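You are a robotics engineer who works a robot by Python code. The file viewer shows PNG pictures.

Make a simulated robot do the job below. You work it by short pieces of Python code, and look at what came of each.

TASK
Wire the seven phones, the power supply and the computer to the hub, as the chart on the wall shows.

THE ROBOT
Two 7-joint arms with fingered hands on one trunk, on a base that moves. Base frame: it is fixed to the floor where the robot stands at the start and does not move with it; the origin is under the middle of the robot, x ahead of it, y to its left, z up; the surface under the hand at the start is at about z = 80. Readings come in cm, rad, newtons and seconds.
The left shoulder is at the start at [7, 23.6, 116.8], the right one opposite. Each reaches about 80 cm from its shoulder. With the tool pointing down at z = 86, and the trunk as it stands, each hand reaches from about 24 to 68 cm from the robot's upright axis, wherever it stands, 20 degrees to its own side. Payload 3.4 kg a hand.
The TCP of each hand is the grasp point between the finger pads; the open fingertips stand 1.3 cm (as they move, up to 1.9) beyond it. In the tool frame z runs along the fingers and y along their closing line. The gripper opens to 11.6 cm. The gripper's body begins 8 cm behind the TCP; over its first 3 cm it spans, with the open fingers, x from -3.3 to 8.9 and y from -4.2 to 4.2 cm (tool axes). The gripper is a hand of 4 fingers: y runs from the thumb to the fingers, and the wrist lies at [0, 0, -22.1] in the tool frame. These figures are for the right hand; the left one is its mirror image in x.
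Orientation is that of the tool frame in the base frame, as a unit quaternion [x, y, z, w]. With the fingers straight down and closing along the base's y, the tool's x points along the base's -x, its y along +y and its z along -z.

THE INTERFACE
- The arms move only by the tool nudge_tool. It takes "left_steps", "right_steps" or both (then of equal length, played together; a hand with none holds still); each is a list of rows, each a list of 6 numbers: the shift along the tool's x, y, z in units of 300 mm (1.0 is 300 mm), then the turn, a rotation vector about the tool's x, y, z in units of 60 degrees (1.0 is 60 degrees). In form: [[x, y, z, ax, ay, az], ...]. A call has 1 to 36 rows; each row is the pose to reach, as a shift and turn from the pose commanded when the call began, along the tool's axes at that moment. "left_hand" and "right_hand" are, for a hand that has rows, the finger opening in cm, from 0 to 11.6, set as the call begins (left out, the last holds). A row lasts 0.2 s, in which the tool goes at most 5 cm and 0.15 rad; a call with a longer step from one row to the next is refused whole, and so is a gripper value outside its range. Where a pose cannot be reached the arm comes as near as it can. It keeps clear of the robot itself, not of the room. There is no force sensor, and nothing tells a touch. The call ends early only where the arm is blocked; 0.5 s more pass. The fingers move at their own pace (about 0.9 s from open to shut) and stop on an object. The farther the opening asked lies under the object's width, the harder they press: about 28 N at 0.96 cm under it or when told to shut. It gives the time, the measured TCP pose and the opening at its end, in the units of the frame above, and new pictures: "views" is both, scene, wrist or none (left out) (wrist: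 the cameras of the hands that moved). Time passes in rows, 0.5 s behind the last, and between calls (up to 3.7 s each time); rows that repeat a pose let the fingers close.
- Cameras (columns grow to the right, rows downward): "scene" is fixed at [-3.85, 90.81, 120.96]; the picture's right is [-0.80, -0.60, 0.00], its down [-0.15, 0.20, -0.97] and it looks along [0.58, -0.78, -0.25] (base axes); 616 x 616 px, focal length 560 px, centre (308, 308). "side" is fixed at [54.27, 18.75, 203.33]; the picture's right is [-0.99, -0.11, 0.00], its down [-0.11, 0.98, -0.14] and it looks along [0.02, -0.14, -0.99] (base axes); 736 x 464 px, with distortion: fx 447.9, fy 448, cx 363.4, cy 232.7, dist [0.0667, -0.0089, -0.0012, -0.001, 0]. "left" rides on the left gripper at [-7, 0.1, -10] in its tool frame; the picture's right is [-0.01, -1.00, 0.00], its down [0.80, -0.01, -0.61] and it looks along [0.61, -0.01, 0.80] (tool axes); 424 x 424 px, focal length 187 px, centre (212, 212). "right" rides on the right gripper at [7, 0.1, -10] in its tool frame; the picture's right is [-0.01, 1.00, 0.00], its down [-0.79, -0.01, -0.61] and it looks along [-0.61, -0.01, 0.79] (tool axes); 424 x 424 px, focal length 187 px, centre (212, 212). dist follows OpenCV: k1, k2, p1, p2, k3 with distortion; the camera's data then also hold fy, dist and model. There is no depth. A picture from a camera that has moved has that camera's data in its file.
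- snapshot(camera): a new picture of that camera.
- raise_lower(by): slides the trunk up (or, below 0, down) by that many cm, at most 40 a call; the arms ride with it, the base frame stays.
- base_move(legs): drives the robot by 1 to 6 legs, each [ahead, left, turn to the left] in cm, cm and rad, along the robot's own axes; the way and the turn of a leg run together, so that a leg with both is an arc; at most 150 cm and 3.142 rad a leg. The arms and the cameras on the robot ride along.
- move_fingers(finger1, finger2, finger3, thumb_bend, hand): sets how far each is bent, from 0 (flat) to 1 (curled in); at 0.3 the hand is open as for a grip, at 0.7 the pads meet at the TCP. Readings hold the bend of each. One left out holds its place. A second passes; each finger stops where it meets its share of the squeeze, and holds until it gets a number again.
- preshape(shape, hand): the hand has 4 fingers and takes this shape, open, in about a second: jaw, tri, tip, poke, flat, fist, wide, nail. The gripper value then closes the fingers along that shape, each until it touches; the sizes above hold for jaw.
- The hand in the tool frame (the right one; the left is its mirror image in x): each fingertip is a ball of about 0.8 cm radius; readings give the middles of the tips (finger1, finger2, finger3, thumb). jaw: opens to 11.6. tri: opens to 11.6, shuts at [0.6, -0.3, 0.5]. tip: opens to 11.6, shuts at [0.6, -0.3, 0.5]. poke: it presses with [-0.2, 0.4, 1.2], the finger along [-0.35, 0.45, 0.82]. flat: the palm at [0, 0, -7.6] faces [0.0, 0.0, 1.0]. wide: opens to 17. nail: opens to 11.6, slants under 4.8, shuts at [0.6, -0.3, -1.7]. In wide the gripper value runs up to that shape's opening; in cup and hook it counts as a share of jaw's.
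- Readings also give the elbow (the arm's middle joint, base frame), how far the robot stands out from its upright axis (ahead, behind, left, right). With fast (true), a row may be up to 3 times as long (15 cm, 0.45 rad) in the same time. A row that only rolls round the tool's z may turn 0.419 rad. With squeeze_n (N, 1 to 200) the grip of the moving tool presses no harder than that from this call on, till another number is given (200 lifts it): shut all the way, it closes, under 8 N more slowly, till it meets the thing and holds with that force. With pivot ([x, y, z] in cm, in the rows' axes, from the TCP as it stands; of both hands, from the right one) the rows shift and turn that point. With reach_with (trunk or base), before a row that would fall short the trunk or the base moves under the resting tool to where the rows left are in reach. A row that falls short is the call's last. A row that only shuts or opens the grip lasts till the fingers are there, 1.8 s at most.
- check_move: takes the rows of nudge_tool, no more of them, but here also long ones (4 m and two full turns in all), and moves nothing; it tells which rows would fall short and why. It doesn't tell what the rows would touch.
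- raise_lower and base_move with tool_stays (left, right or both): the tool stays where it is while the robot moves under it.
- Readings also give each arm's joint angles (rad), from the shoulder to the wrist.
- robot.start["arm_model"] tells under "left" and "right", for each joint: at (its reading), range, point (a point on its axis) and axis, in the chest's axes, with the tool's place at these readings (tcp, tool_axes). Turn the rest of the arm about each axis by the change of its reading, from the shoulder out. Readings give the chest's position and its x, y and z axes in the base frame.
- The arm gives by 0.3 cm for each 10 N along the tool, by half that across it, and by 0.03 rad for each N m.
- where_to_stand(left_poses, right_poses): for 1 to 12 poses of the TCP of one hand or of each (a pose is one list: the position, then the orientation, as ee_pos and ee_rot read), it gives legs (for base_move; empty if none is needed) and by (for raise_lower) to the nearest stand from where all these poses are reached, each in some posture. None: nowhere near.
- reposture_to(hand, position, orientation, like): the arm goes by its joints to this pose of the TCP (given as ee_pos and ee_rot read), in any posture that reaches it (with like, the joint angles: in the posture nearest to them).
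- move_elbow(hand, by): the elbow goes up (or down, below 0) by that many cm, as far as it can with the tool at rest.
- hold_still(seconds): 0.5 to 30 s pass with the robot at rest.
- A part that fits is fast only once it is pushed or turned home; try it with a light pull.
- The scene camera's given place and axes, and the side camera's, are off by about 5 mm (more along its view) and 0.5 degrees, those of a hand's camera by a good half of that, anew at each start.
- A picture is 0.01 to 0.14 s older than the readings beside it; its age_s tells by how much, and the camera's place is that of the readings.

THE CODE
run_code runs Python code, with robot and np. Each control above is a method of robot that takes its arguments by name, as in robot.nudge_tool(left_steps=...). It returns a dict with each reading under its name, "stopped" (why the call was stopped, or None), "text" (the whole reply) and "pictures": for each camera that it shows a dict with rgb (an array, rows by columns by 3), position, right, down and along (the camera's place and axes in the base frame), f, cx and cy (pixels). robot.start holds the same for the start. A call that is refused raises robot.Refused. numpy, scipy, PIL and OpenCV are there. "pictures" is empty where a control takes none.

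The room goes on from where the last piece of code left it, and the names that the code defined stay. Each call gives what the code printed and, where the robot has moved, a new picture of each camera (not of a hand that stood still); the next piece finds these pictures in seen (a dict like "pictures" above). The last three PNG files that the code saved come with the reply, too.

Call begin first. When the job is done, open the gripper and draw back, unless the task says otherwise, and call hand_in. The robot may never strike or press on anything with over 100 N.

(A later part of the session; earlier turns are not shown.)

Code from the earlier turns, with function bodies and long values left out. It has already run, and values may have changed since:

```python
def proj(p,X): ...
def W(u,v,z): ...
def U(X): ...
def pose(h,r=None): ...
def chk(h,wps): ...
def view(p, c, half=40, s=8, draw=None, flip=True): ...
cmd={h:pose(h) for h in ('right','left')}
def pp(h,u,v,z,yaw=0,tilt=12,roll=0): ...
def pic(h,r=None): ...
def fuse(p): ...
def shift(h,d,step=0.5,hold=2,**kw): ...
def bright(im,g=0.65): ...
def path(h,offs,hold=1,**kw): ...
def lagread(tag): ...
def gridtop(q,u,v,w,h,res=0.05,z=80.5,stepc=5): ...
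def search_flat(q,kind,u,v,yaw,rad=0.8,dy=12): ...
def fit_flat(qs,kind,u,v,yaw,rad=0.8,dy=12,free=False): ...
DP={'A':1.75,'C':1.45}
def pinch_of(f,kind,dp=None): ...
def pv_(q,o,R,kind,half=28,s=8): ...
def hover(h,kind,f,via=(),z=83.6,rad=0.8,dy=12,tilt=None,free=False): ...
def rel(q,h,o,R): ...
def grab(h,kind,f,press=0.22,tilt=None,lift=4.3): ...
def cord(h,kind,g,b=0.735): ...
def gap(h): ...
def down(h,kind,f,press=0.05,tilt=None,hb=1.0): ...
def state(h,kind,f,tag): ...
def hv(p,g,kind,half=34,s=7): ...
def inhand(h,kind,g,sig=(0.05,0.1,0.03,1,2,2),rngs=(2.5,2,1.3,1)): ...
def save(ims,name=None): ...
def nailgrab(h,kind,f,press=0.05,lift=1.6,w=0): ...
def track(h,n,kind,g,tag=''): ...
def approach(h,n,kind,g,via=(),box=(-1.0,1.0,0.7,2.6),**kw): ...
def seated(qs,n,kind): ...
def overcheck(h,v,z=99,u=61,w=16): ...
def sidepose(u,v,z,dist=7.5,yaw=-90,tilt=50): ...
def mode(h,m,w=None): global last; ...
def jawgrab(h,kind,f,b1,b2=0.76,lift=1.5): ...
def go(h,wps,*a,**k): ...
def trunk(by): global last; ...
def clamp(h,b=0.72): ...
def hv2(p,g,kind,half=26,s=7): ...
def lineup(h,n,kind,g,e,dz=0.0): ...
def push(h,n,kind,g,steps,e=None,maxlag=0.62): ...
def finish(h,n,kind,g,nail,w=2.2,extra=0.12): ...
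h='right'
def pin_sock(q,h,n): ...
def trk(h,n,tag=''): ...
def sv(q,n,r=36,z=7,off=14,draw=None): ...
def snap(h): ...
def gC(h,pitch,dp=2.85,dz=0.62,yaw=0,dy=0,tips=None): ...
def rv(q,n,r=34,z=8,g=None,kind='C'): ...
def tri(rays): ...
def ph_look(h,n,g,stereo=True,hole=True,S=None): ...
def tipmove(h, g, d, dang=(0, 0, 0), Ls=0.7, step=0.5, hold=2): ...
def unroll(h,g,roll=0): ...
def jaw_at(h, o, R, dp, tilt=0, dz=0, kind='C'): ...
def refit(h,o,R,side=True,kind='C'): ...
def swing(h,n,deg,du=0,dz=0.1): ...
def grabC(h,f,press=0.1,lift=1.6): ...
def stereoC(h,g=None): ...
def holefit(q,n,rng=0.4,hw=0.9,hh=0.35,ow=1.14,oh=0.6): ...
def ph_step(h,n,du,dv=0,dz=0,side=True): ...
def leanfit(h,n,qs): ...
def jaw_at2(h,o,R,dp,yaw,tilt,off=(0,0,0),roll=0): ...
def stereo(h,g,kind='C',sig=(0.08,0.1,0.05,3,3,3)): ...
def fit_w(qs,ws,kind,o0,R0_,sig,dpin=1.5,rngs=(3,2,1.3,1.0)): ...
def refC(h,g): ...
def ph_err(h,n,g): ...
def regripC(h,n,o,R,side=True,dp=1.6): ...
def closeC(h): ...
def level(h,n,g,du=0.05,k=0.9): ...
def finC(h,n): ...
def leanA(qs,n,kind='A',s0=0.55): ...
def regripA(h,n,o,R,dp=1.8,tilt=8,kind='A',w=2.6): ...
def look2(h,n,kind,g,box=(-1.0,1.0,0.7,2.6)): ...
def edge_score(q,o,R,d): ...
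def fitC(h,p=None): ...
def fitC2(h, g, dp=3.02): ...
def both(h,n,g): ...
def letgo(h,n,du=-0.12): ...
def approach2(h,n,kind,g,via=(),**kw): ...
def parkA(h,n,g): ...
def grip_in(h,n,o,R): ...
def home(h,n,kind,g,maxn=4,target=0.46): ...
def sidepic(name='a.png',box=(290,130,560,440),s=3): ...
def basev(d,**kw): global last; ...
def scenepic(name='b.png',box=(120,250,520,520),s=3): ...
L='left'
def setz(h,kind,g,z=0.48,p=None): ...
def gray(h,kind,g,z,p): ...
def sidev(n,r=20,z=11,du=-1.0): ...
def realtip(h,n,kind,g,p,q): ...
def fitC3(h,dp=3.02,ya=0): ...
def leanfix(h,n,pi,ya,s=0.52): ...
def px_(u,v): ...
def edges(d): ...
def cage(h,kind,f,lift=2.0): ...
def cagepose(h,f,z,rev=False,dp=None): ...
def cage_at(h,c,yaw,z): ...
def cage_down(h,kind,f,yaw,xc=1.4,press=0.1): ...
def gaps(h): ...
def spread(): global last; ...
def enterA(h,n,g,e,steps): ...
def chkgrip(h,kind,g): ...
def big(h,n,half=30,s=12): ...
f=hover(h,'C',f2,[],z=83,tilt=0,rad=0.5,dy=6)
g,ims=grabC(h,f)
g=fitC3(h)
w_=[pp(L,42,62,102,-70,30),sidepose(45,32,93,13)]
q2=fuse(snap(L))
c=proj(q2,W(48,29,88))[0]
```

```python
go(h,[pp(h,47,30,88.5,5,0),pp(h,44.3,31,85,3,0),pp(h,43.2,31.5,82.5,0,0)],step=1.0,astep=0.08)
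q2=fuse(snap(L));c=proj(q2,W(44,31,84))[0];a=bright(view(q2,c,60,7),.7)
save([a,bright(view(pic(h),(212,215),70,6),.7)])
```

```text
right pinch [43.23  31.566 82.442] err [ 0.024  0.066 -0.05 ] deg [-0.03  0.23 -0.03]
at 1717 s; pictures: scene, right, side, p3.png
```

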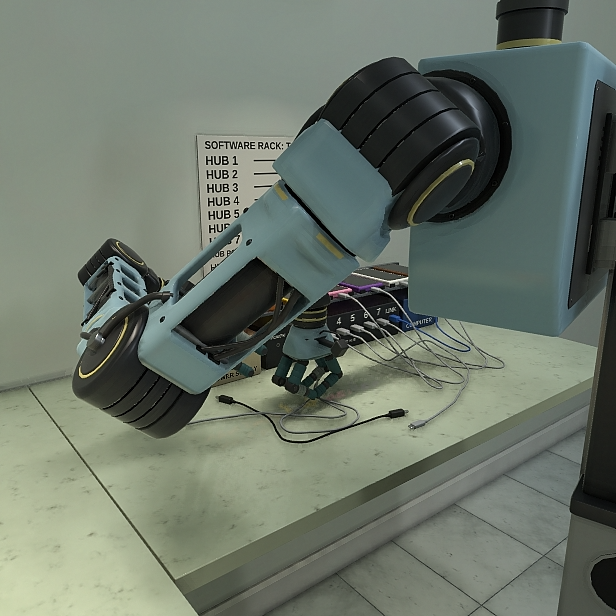

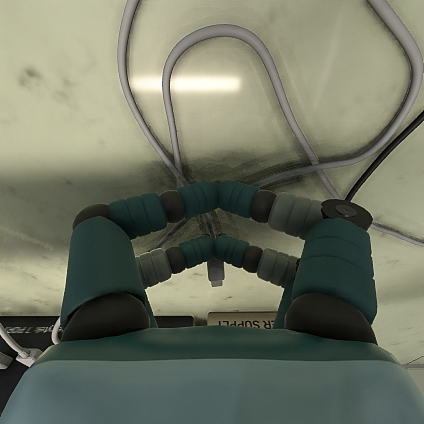

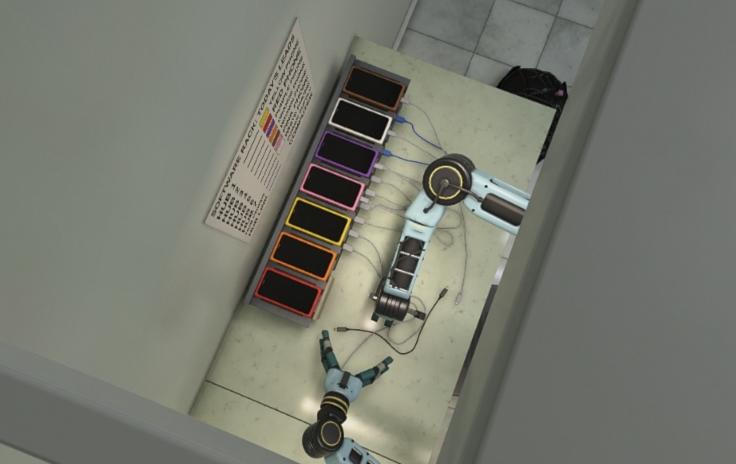

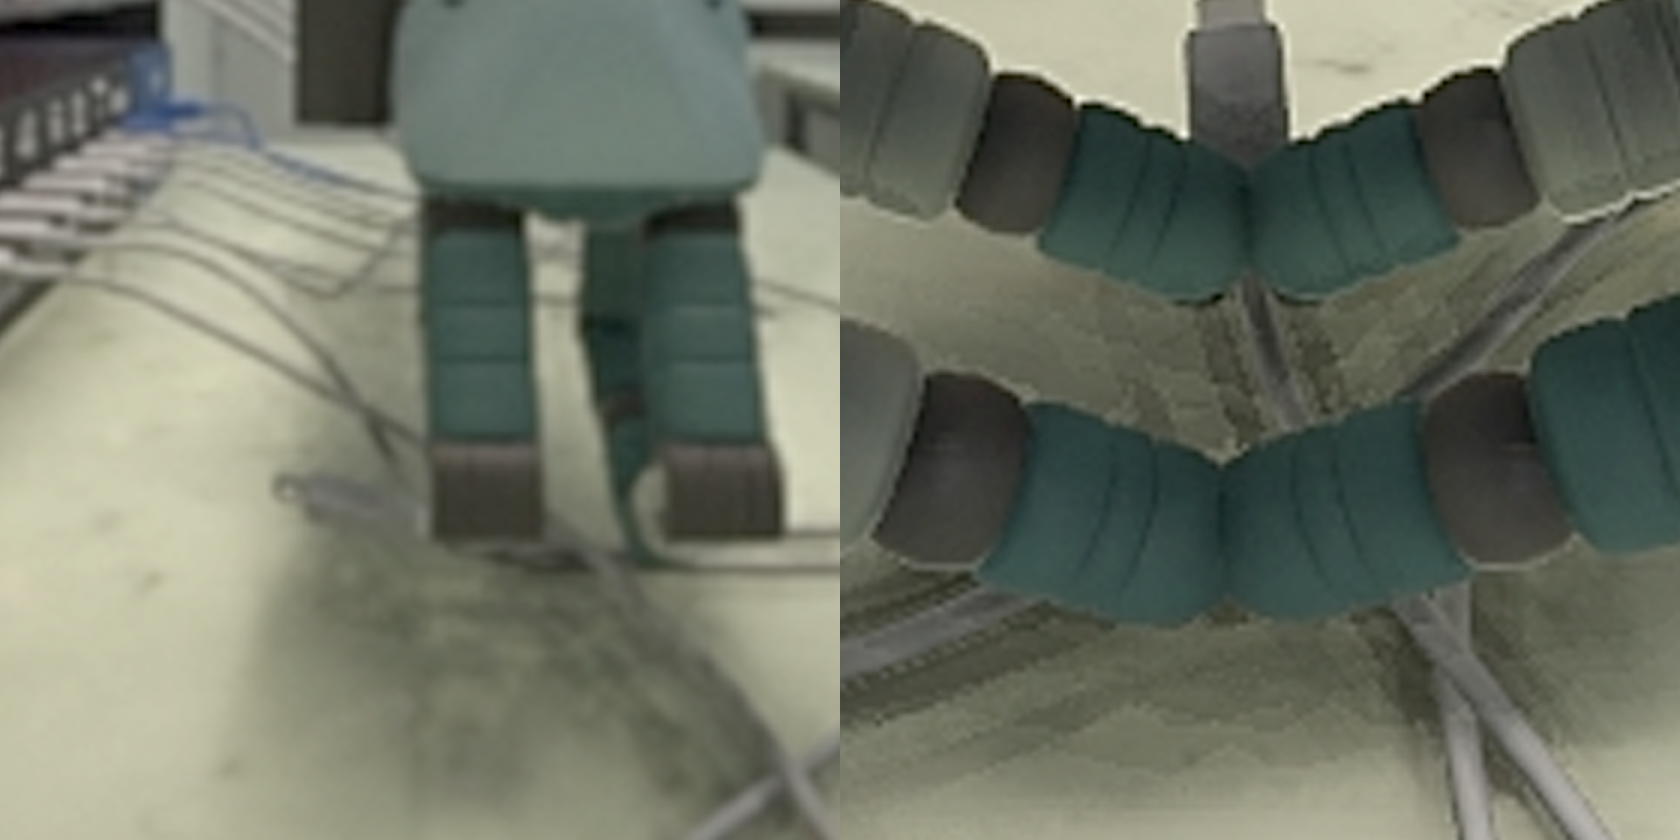

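```python
go(h,[pp(h,42.0,31.5,82.2,0,0),pp(h,41.8,31.5,81.4,0,0)],step=0.5,astep=0.08,quiet=True)
shift(h,[0,0,0],w=2.0,hold=6)
path(h,[(0,0,0.8),(0.3,0,2),(1,0,4),(3,0,7)],hold=3)
q=fuse(pic(h));q2=fuse(snap(L));c=proj(q2,W(44,31,82))[0];a=bright(view(q2,c,60,7),.7)
save([a,bright(gridtop(q,42,33,22,17,0.022,z=80.4,stepc=2),.7)])
```

```text
at 1725 s; pictures: scene, right, side, p4.png
```

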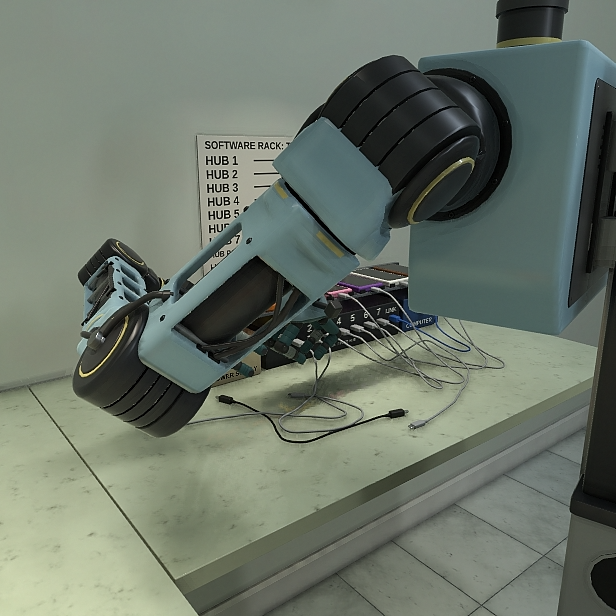

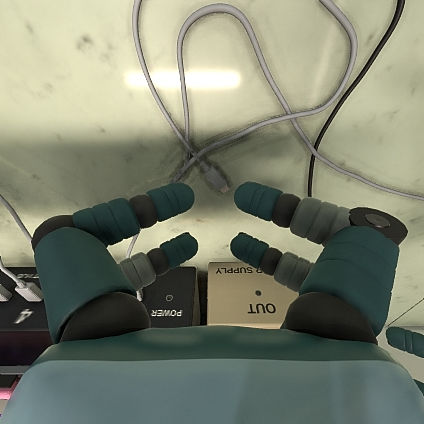

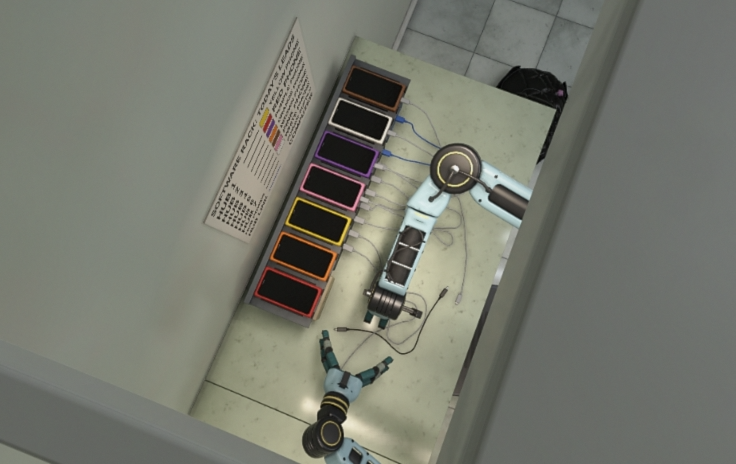

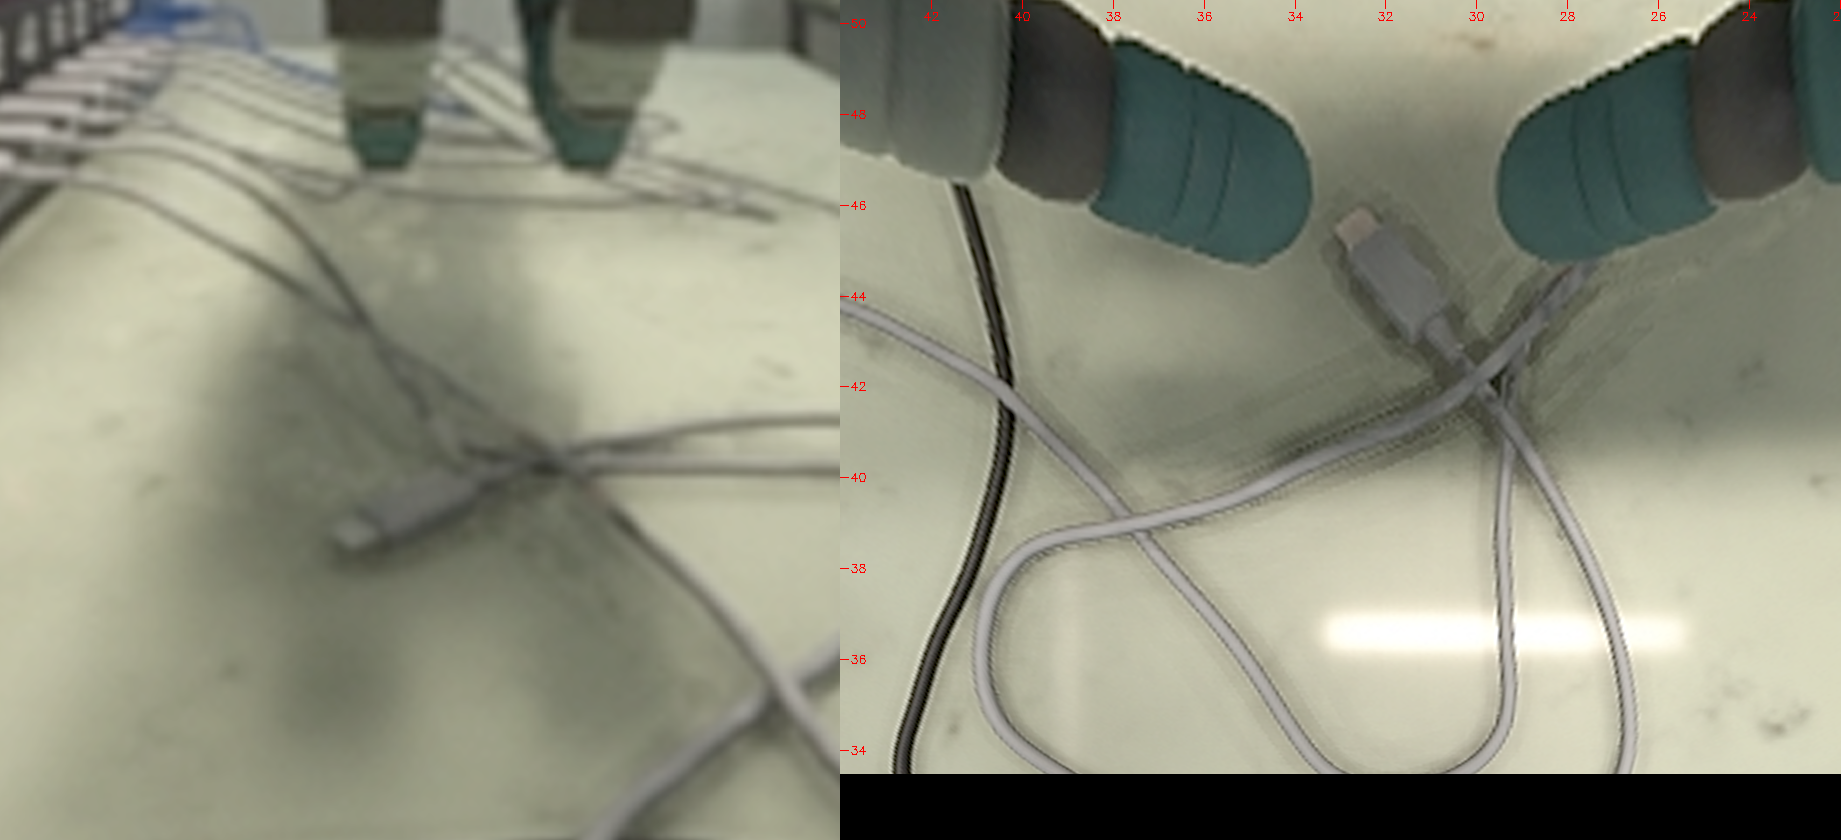

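```python
cmd[L]=pose(L)
go(L,[pp(L,42,62,102,-70,30)],astep=0.14);go(L,[pp(L,32,66,106,0,20)],astep=0.14)
w_=[cage_at(h,(40.2,33.9),-35,87),cage_at(h,(40.2,33.9),-69,86),cage_at(h,(40.2,33.9),-69,83)]
print(chk(h,w_+[cage_at(h,(49,33.5),-60,83)]))
shift(h,[0,0,0],w=1.3,hold=1)
go(h,w_,astep=0.14)
q=fuse(pic(h));t=q['tcp'][0]+(q['tcp'][1]@pic(h)['tips'].T).T;print(np.array([U(a) for a in t]).round(2))
save([bright(gridtop(q,41,34,14,12,0.02,z=80.6,stepc=1),.7)])
```

```text
left pinch [ 41.708  62.213 101.91 ] err [-0.3    0.206 -0.104] deg [-0.41 -0.13  0.3 ]
left pinch [ 31.999  66.116 106.009] err [ 0.001  0.102 -0.005] deg [ 0.16 -0.42  0.45]
every row is in reach
right fingertips at the last pose, as now bent (base frame): [[57.4, 21.2, 83.2], [58.3, 17.6, 83.3], [54.9, 16.7, 83.1], [53.9, 20.4, 83.1]]
right pinch [40.768 32.011 82.96 ] err [-0.109 -0.114 -0.04 ] deg [ 0.    0.   -0.13]
[[40.77 36.17 82.93]
 [42.1  32.56 83.16]
 [39.49 31.51 83.13]
 [38.05 35.06 83.02]]
at 1736 s; pictures: scene, right, left, side, p5.png
```

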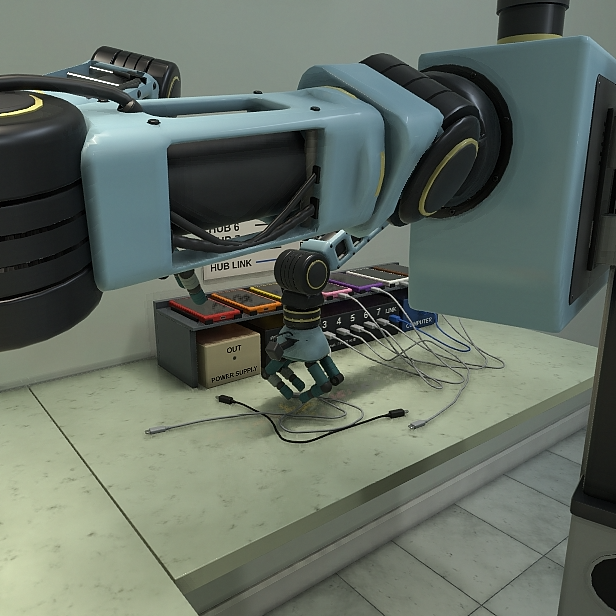

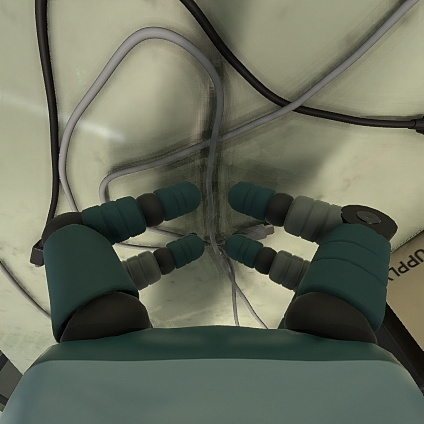

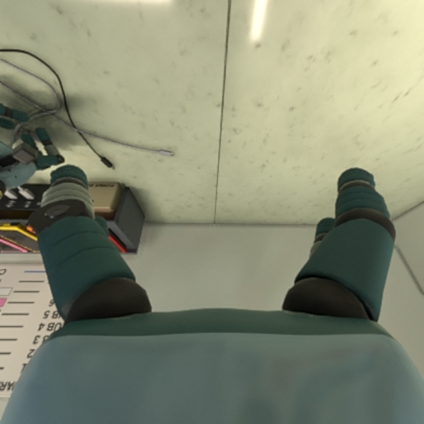

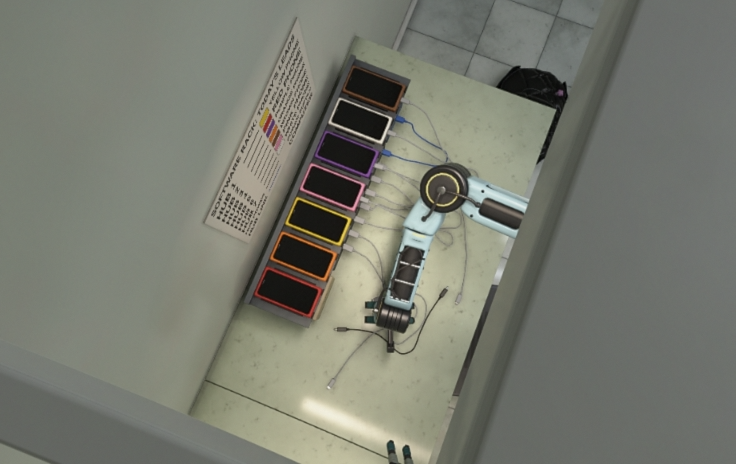

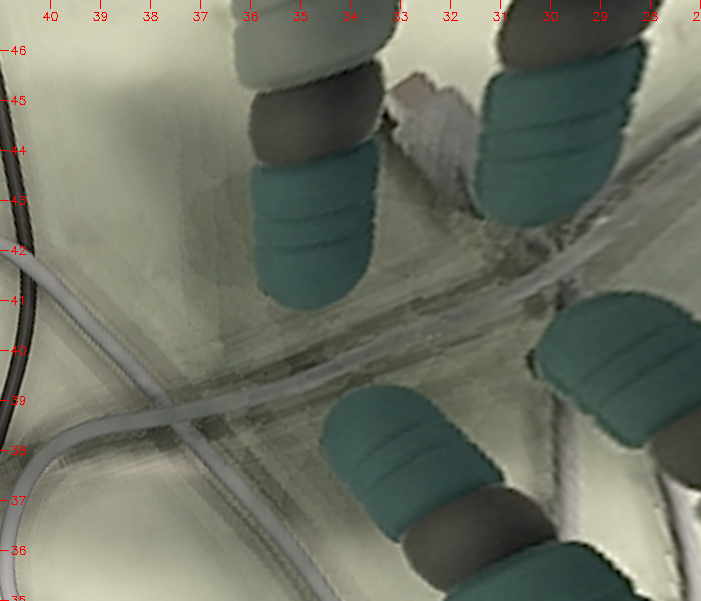

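```python
path(h,[(-0.03,0,-0.9),(-0.05,0,-1.6),(-0.05,0,-2.0),(-0.05,0,-2.17)],hold=2)
print((pose(h)[0]-cmd[h][0]).round(2))
shift(h,[0,0,0],w=0,squeeze_n=5,hold=6);print(gaps(h))
shift(h,[0.3,0,2.6],step=0.7);print(gaps(h))
scenepic('b.png',box=(200,320,420,470),s=5)
```

```text
[ 0.13 -0.13  0.06]
(np.float64(-0.04), np.float64(-0.1))
(np.float64(-0.04), np.float64(-0.02))
at 1740 s; pictures: scene, right, side, b.png
```

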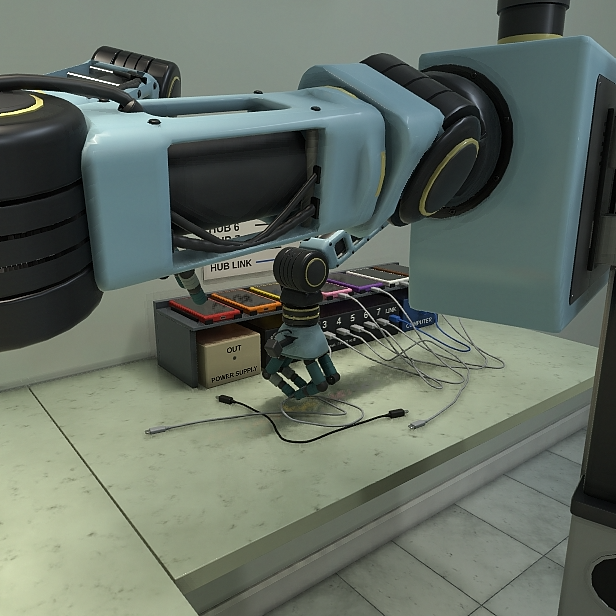

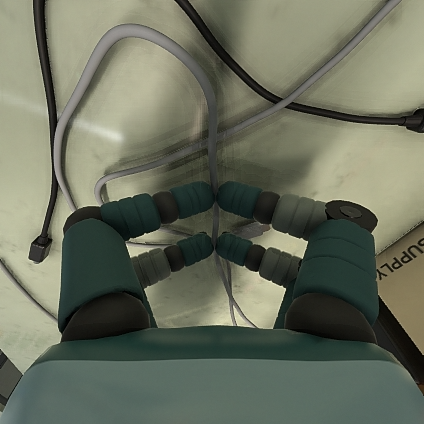

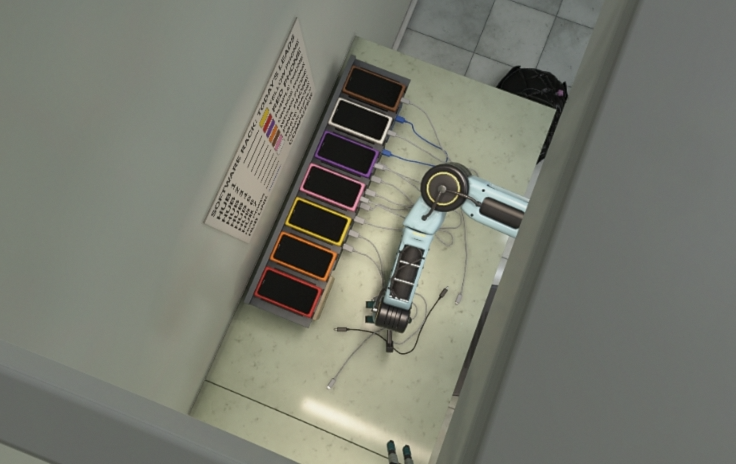

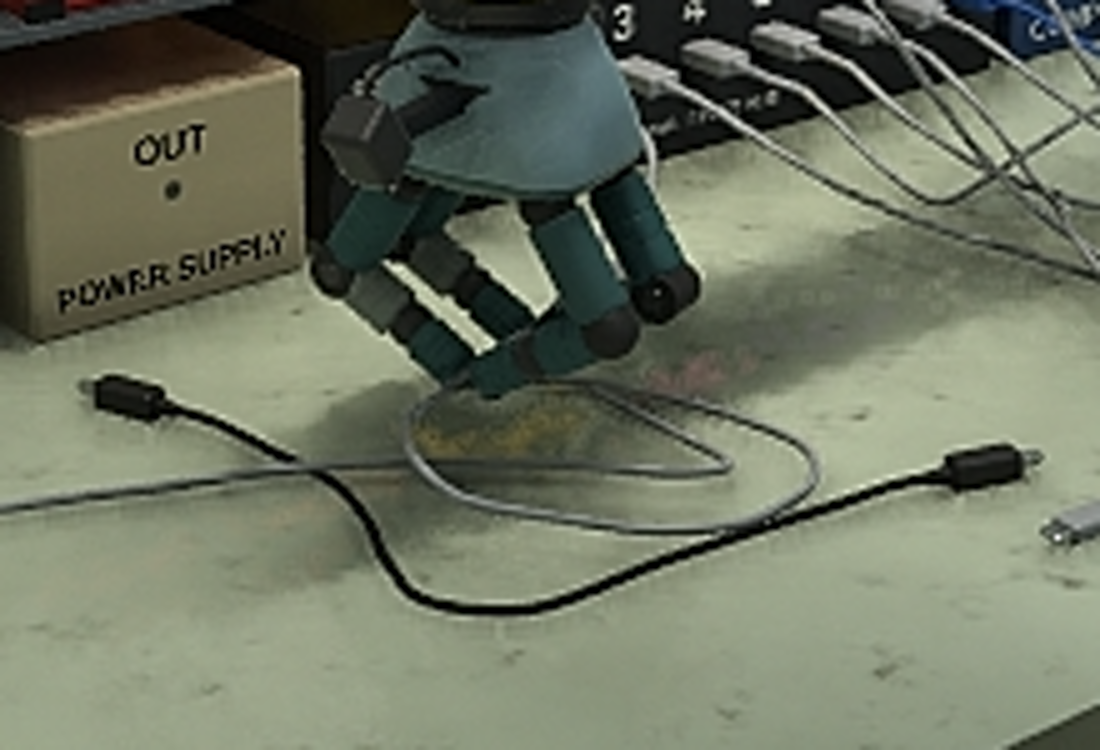

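```python
w_=[cage_at(h,(44.5,35.5),-76,84),cage_at(h,(49,36.8),-88,83.6)]
print(chk(h,w_))
go(h,w_,step=1.0,astep=0.08);print(gaps(h))
scenepic('b.png',box=(200,320,420,470),s=5)
```

```text
every row is in reach
right fingertips at the last pose, as now bent (base frame): [[58.4, 23.9, 83.6], [57.4, 20.2, 83.6], [55.9, 20.6, 83.6], [56.8, 24.3, 83.6]]
right pinch [49.062 34.782 83.602] err [-0.001 -0.112  0.01 ] deg [ 0.25 -0.04 -0.05]
(np.float64(-0.04), np.float64(-0.13))
at 1742 s; pictures: scene, right, side, b.png
```

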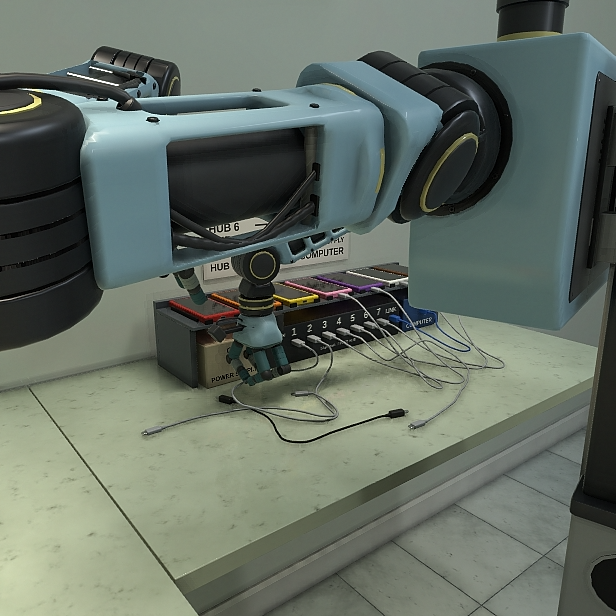

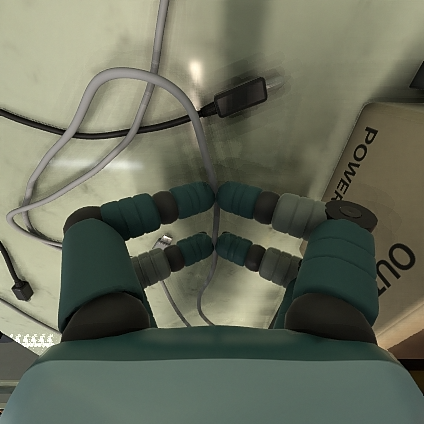

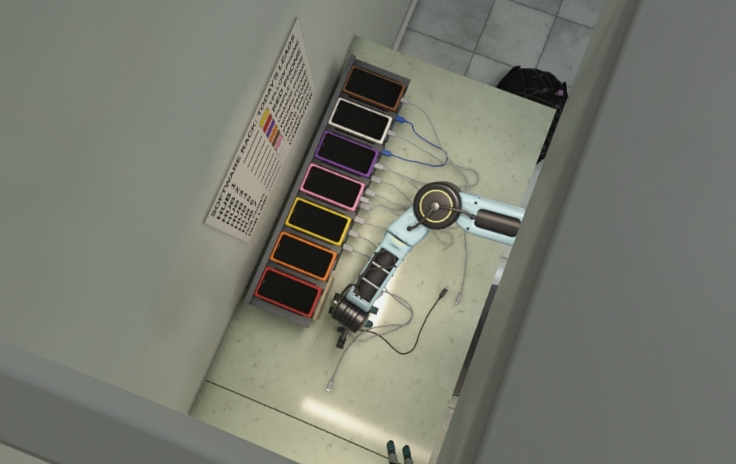

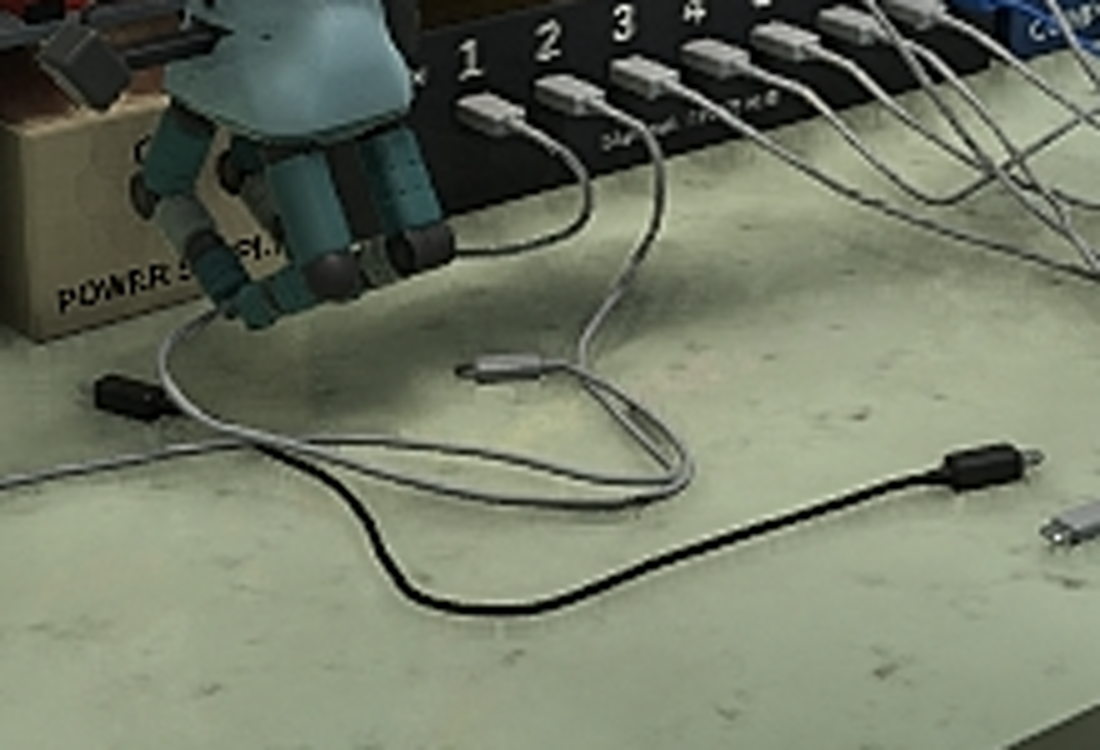

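```python
shift(h,[0,-0.7,-2.4],step=0.6)
shift(h,[0,0,0],w=1.6,hold=6)
path(h,[(0,0,1),(-0.5,0,2.5),(-1,0,5)],hold=1)
go(h,[pp(h,46,34,90,-40,0),pp(h,44,32.5,90,0,0)],astep=0.14)
q=fuse(pic(h));save([bright(gridtop(q,42,33,24,18,0.022,z=80.4,stepc=2),.7)])
scenepic('b.png',box=(200,320,420,470),s=5)
```

```text
right pinch [44.103 32.436 89.998] err [ 0.109 -0.054 -0.01 ] deg [ 0.03 -0.23 -0.27]
at 1750 s; pictures: scene, right, side, p6.png, b.png
```

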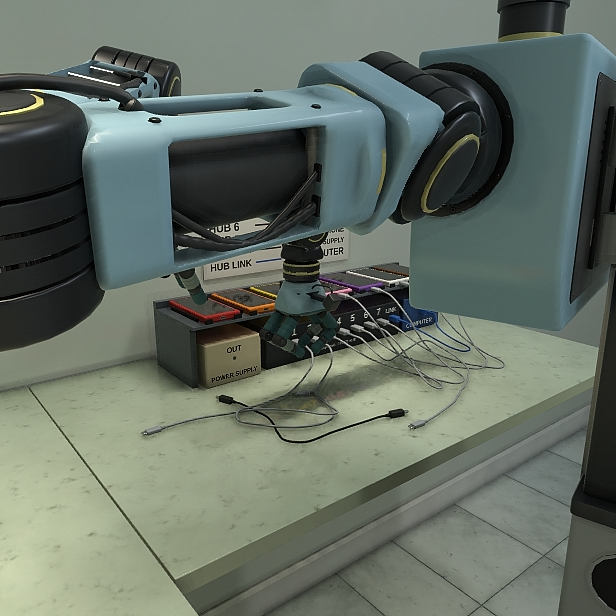

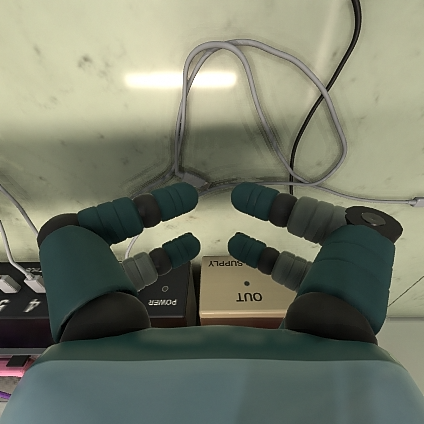

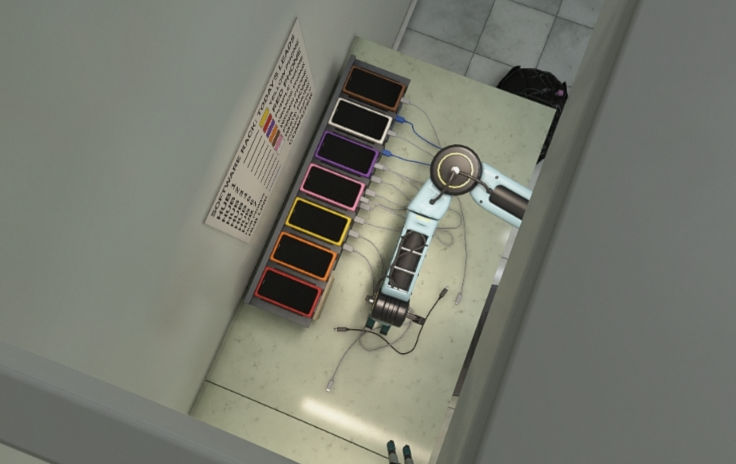

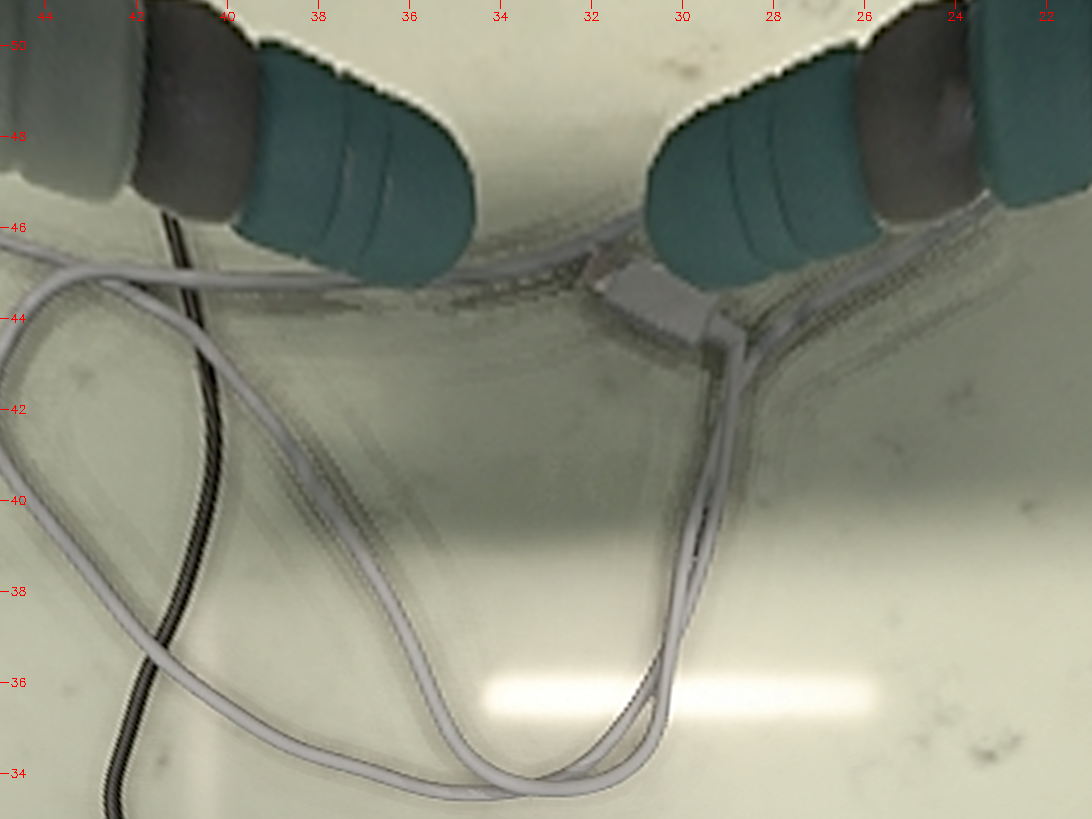

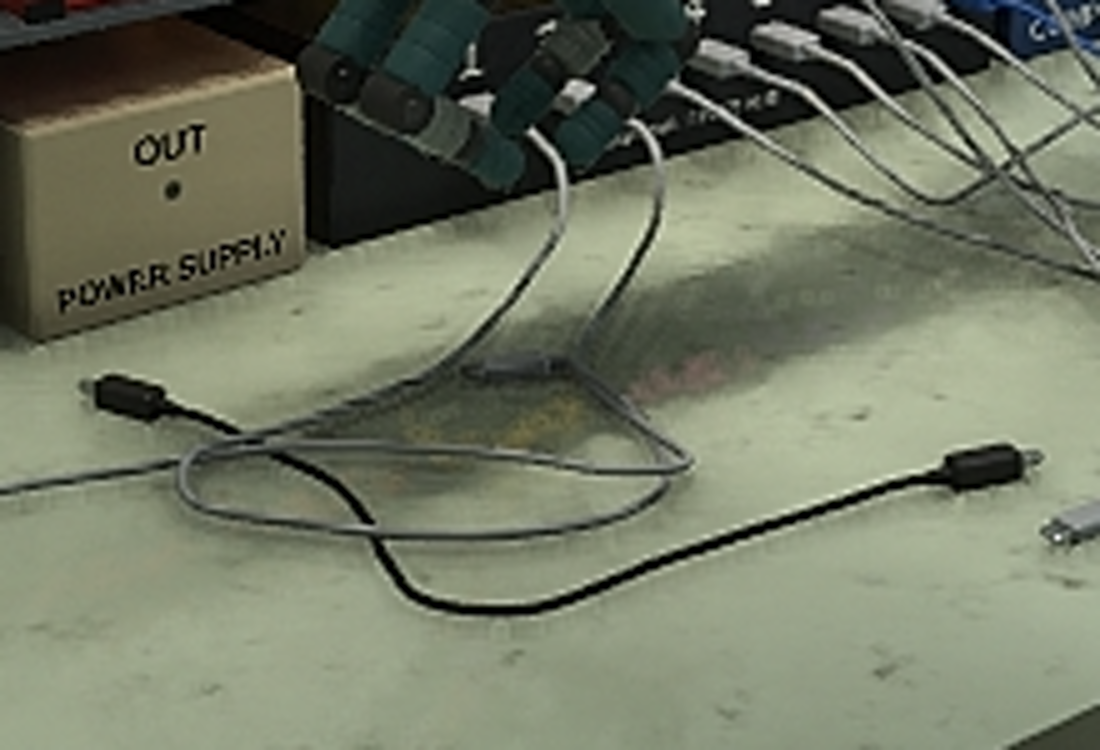

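```python
w_=[pp(h,44.4,30.3,88,30,0),pp(h,44.4,30.3,84.5,64,0)]
print(chk(h,w_))
go(h,w_,astep=0.14)
q=fuse(pic(h));f2,(o,R)=fit_flat([q],'C',45.0,31.4,64,rad=0.8,dy=14,free=True);print(f2,U(o))
save([pv_(q,o,R,'C',50,8),bright(gridtop(q,43,30,16,14,0.02,z=80.4,stepc=1),.7)])
```

```text
every row is in reach
right fingertips at the last pose, as now bent (base frame): [[47.1, 15.6, 84.6], [49.6, 18.4, 84.6], [52.1, 16.2, 84.6], [49.5, 13.4, 84.6]]
right pinch [44.41  30.403 84.572] err [0.011 0.104 0.07 ] deg [0.09 0.07 0.12]
fit: shift [-0.247  0.003  0.016] roll,pitch,yaw [ 0.1 -8.6 -3.1] n [48] med px 0.16
[44.858 31.516 61.865] [44.858 31.516 80.681]
at 1752 s; pictures: scene, right, side, p0.png
```

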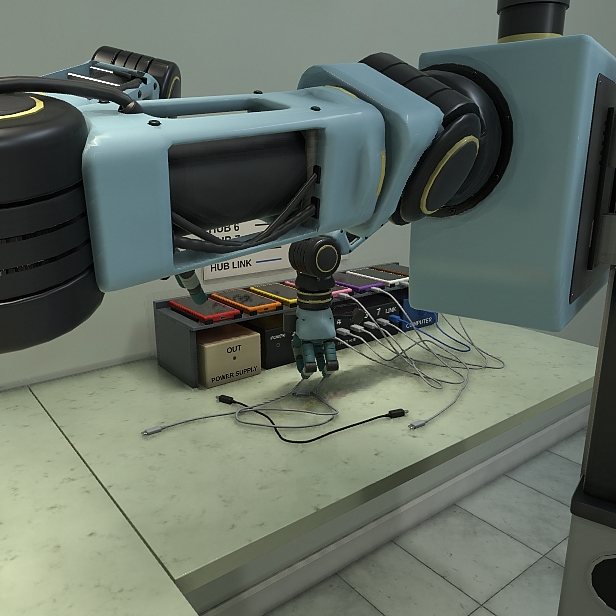

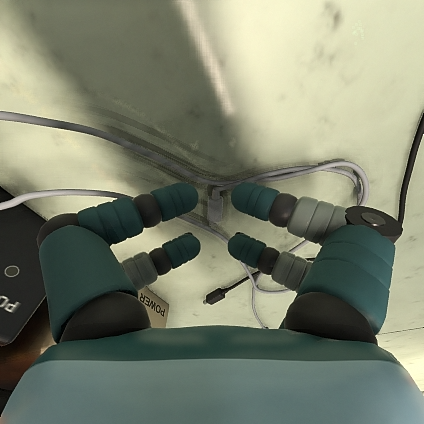

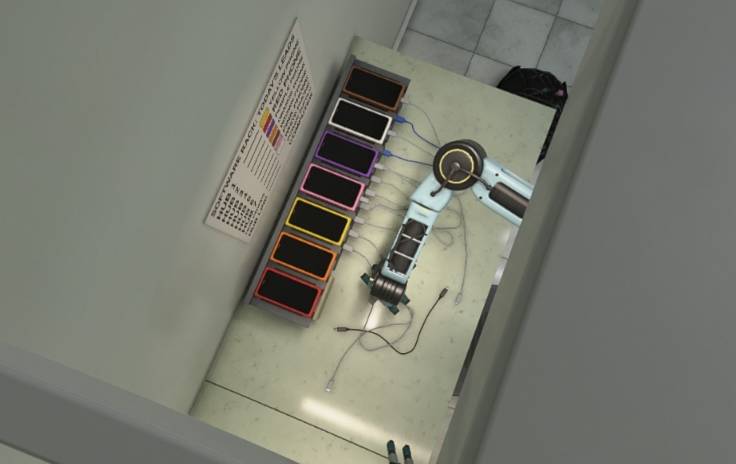

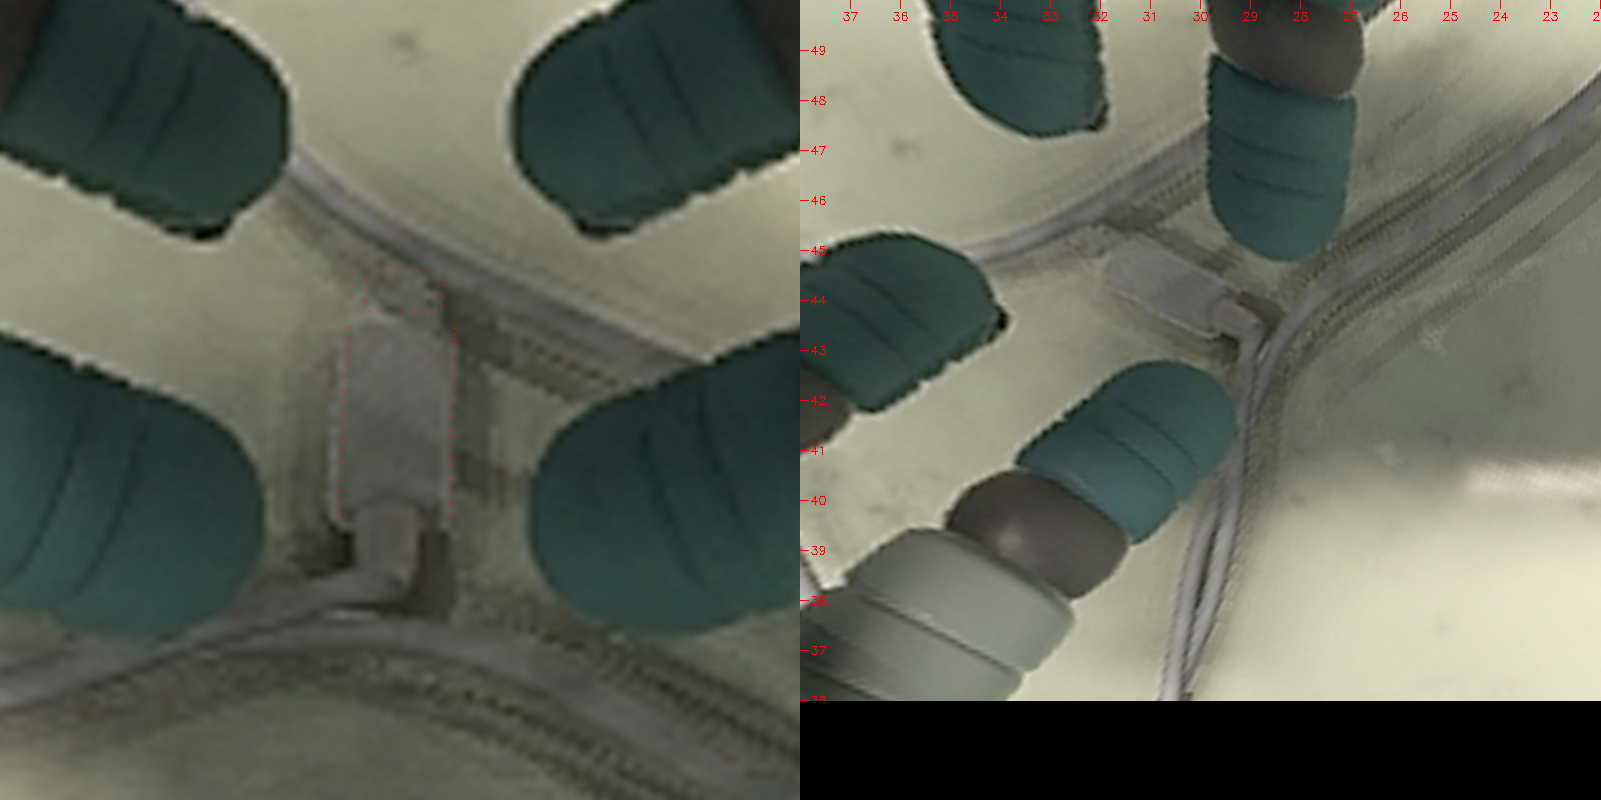

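```python
f=np.array([44.9,31.55,62.])
shift(h,[0,0,0],w=1.7,hold=2)
DP['C']=1.25
f3,im=down(h,'C',f,press=0.1,tilt=0,hb=0.8);print(f3)
shift(h,[0,0,0],w=0,squeeze_n=5,hold=6);print(gaps(h))
p=pic(h);save([im,bright(view(p,(212,225),50,6),.7)])
```

```text
pinch in plug frame [-1.44 -0.12  1.47] yaw 56.1
down [-1.25  0.    0.45] read-cmd z 0.14
[45.122 31.628 57.206]
(np.float64(0.88), np.float64(-0.41))
at 1758 s; pictures: scene, right, side, p1.png
```

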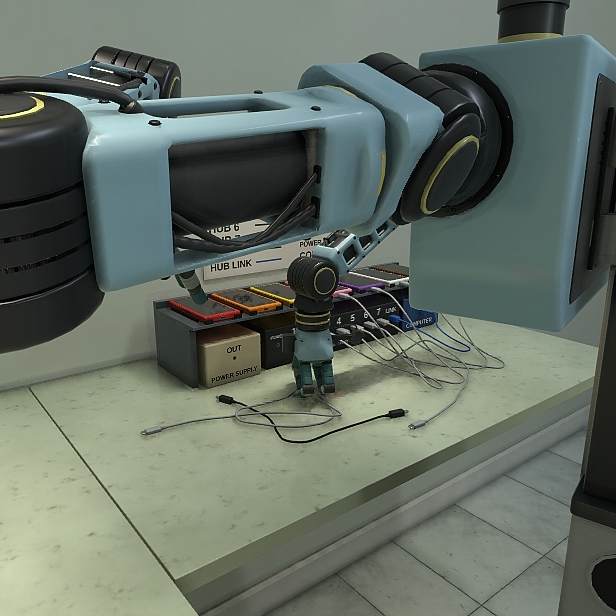

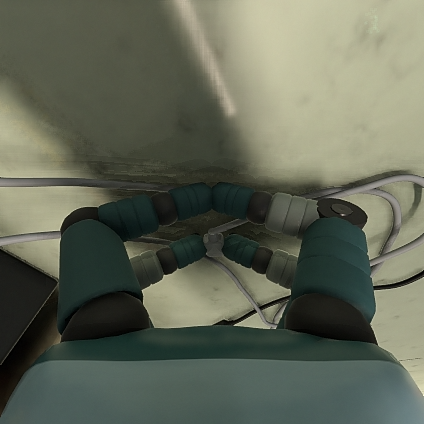

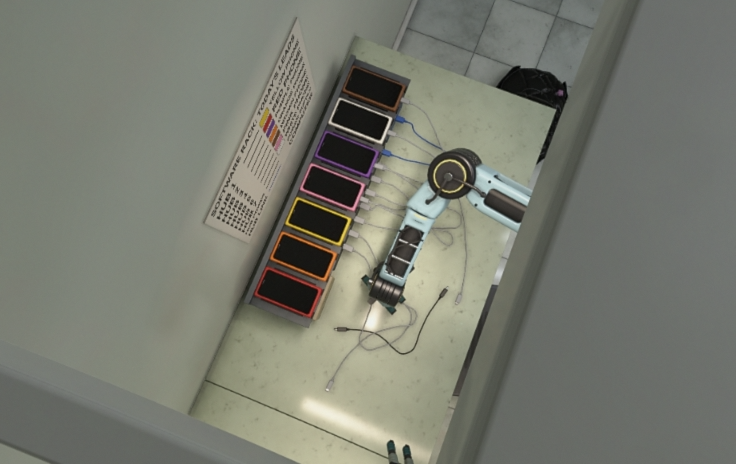

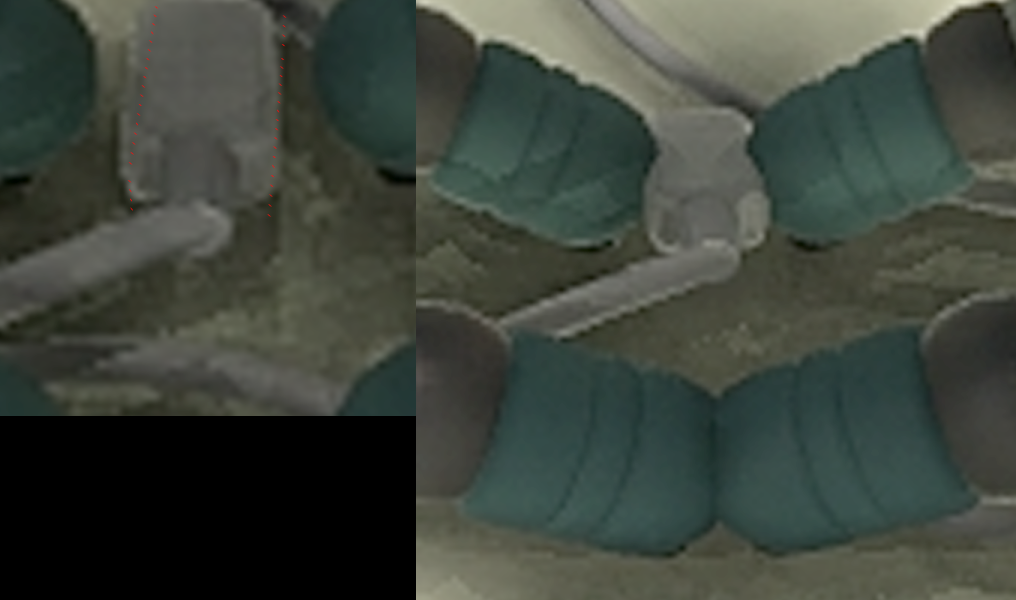

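```python
shift(h,[0,0,1.3],step=0.5);print(gaps(h));a=bright(view(pic(h),(212,225),50,6),.7)
go(h,[pp(h,44.4,30.0,83.3,35,0),pp(h,44.8,29.0,83.8,0,0)],step=0.6,astep=0.08);print(gaps(h))
save([a,bright(view(pic(h),(212,225),50,6),.7)])
scenepic('b.png',box=(200,320,420,470),s=5)
```

```text
(np.float64(0.88), np.float64(-0.33))
right pinch [44.696 28.957 83.883] err [-0.11  -0.046  0.09 ] deg [-0.14  0.21 -0.03]
(np.float64(0.88), np.float64(-0.33))
at 1763 s; pictures: scene, right, side, p2.png, b.png
```

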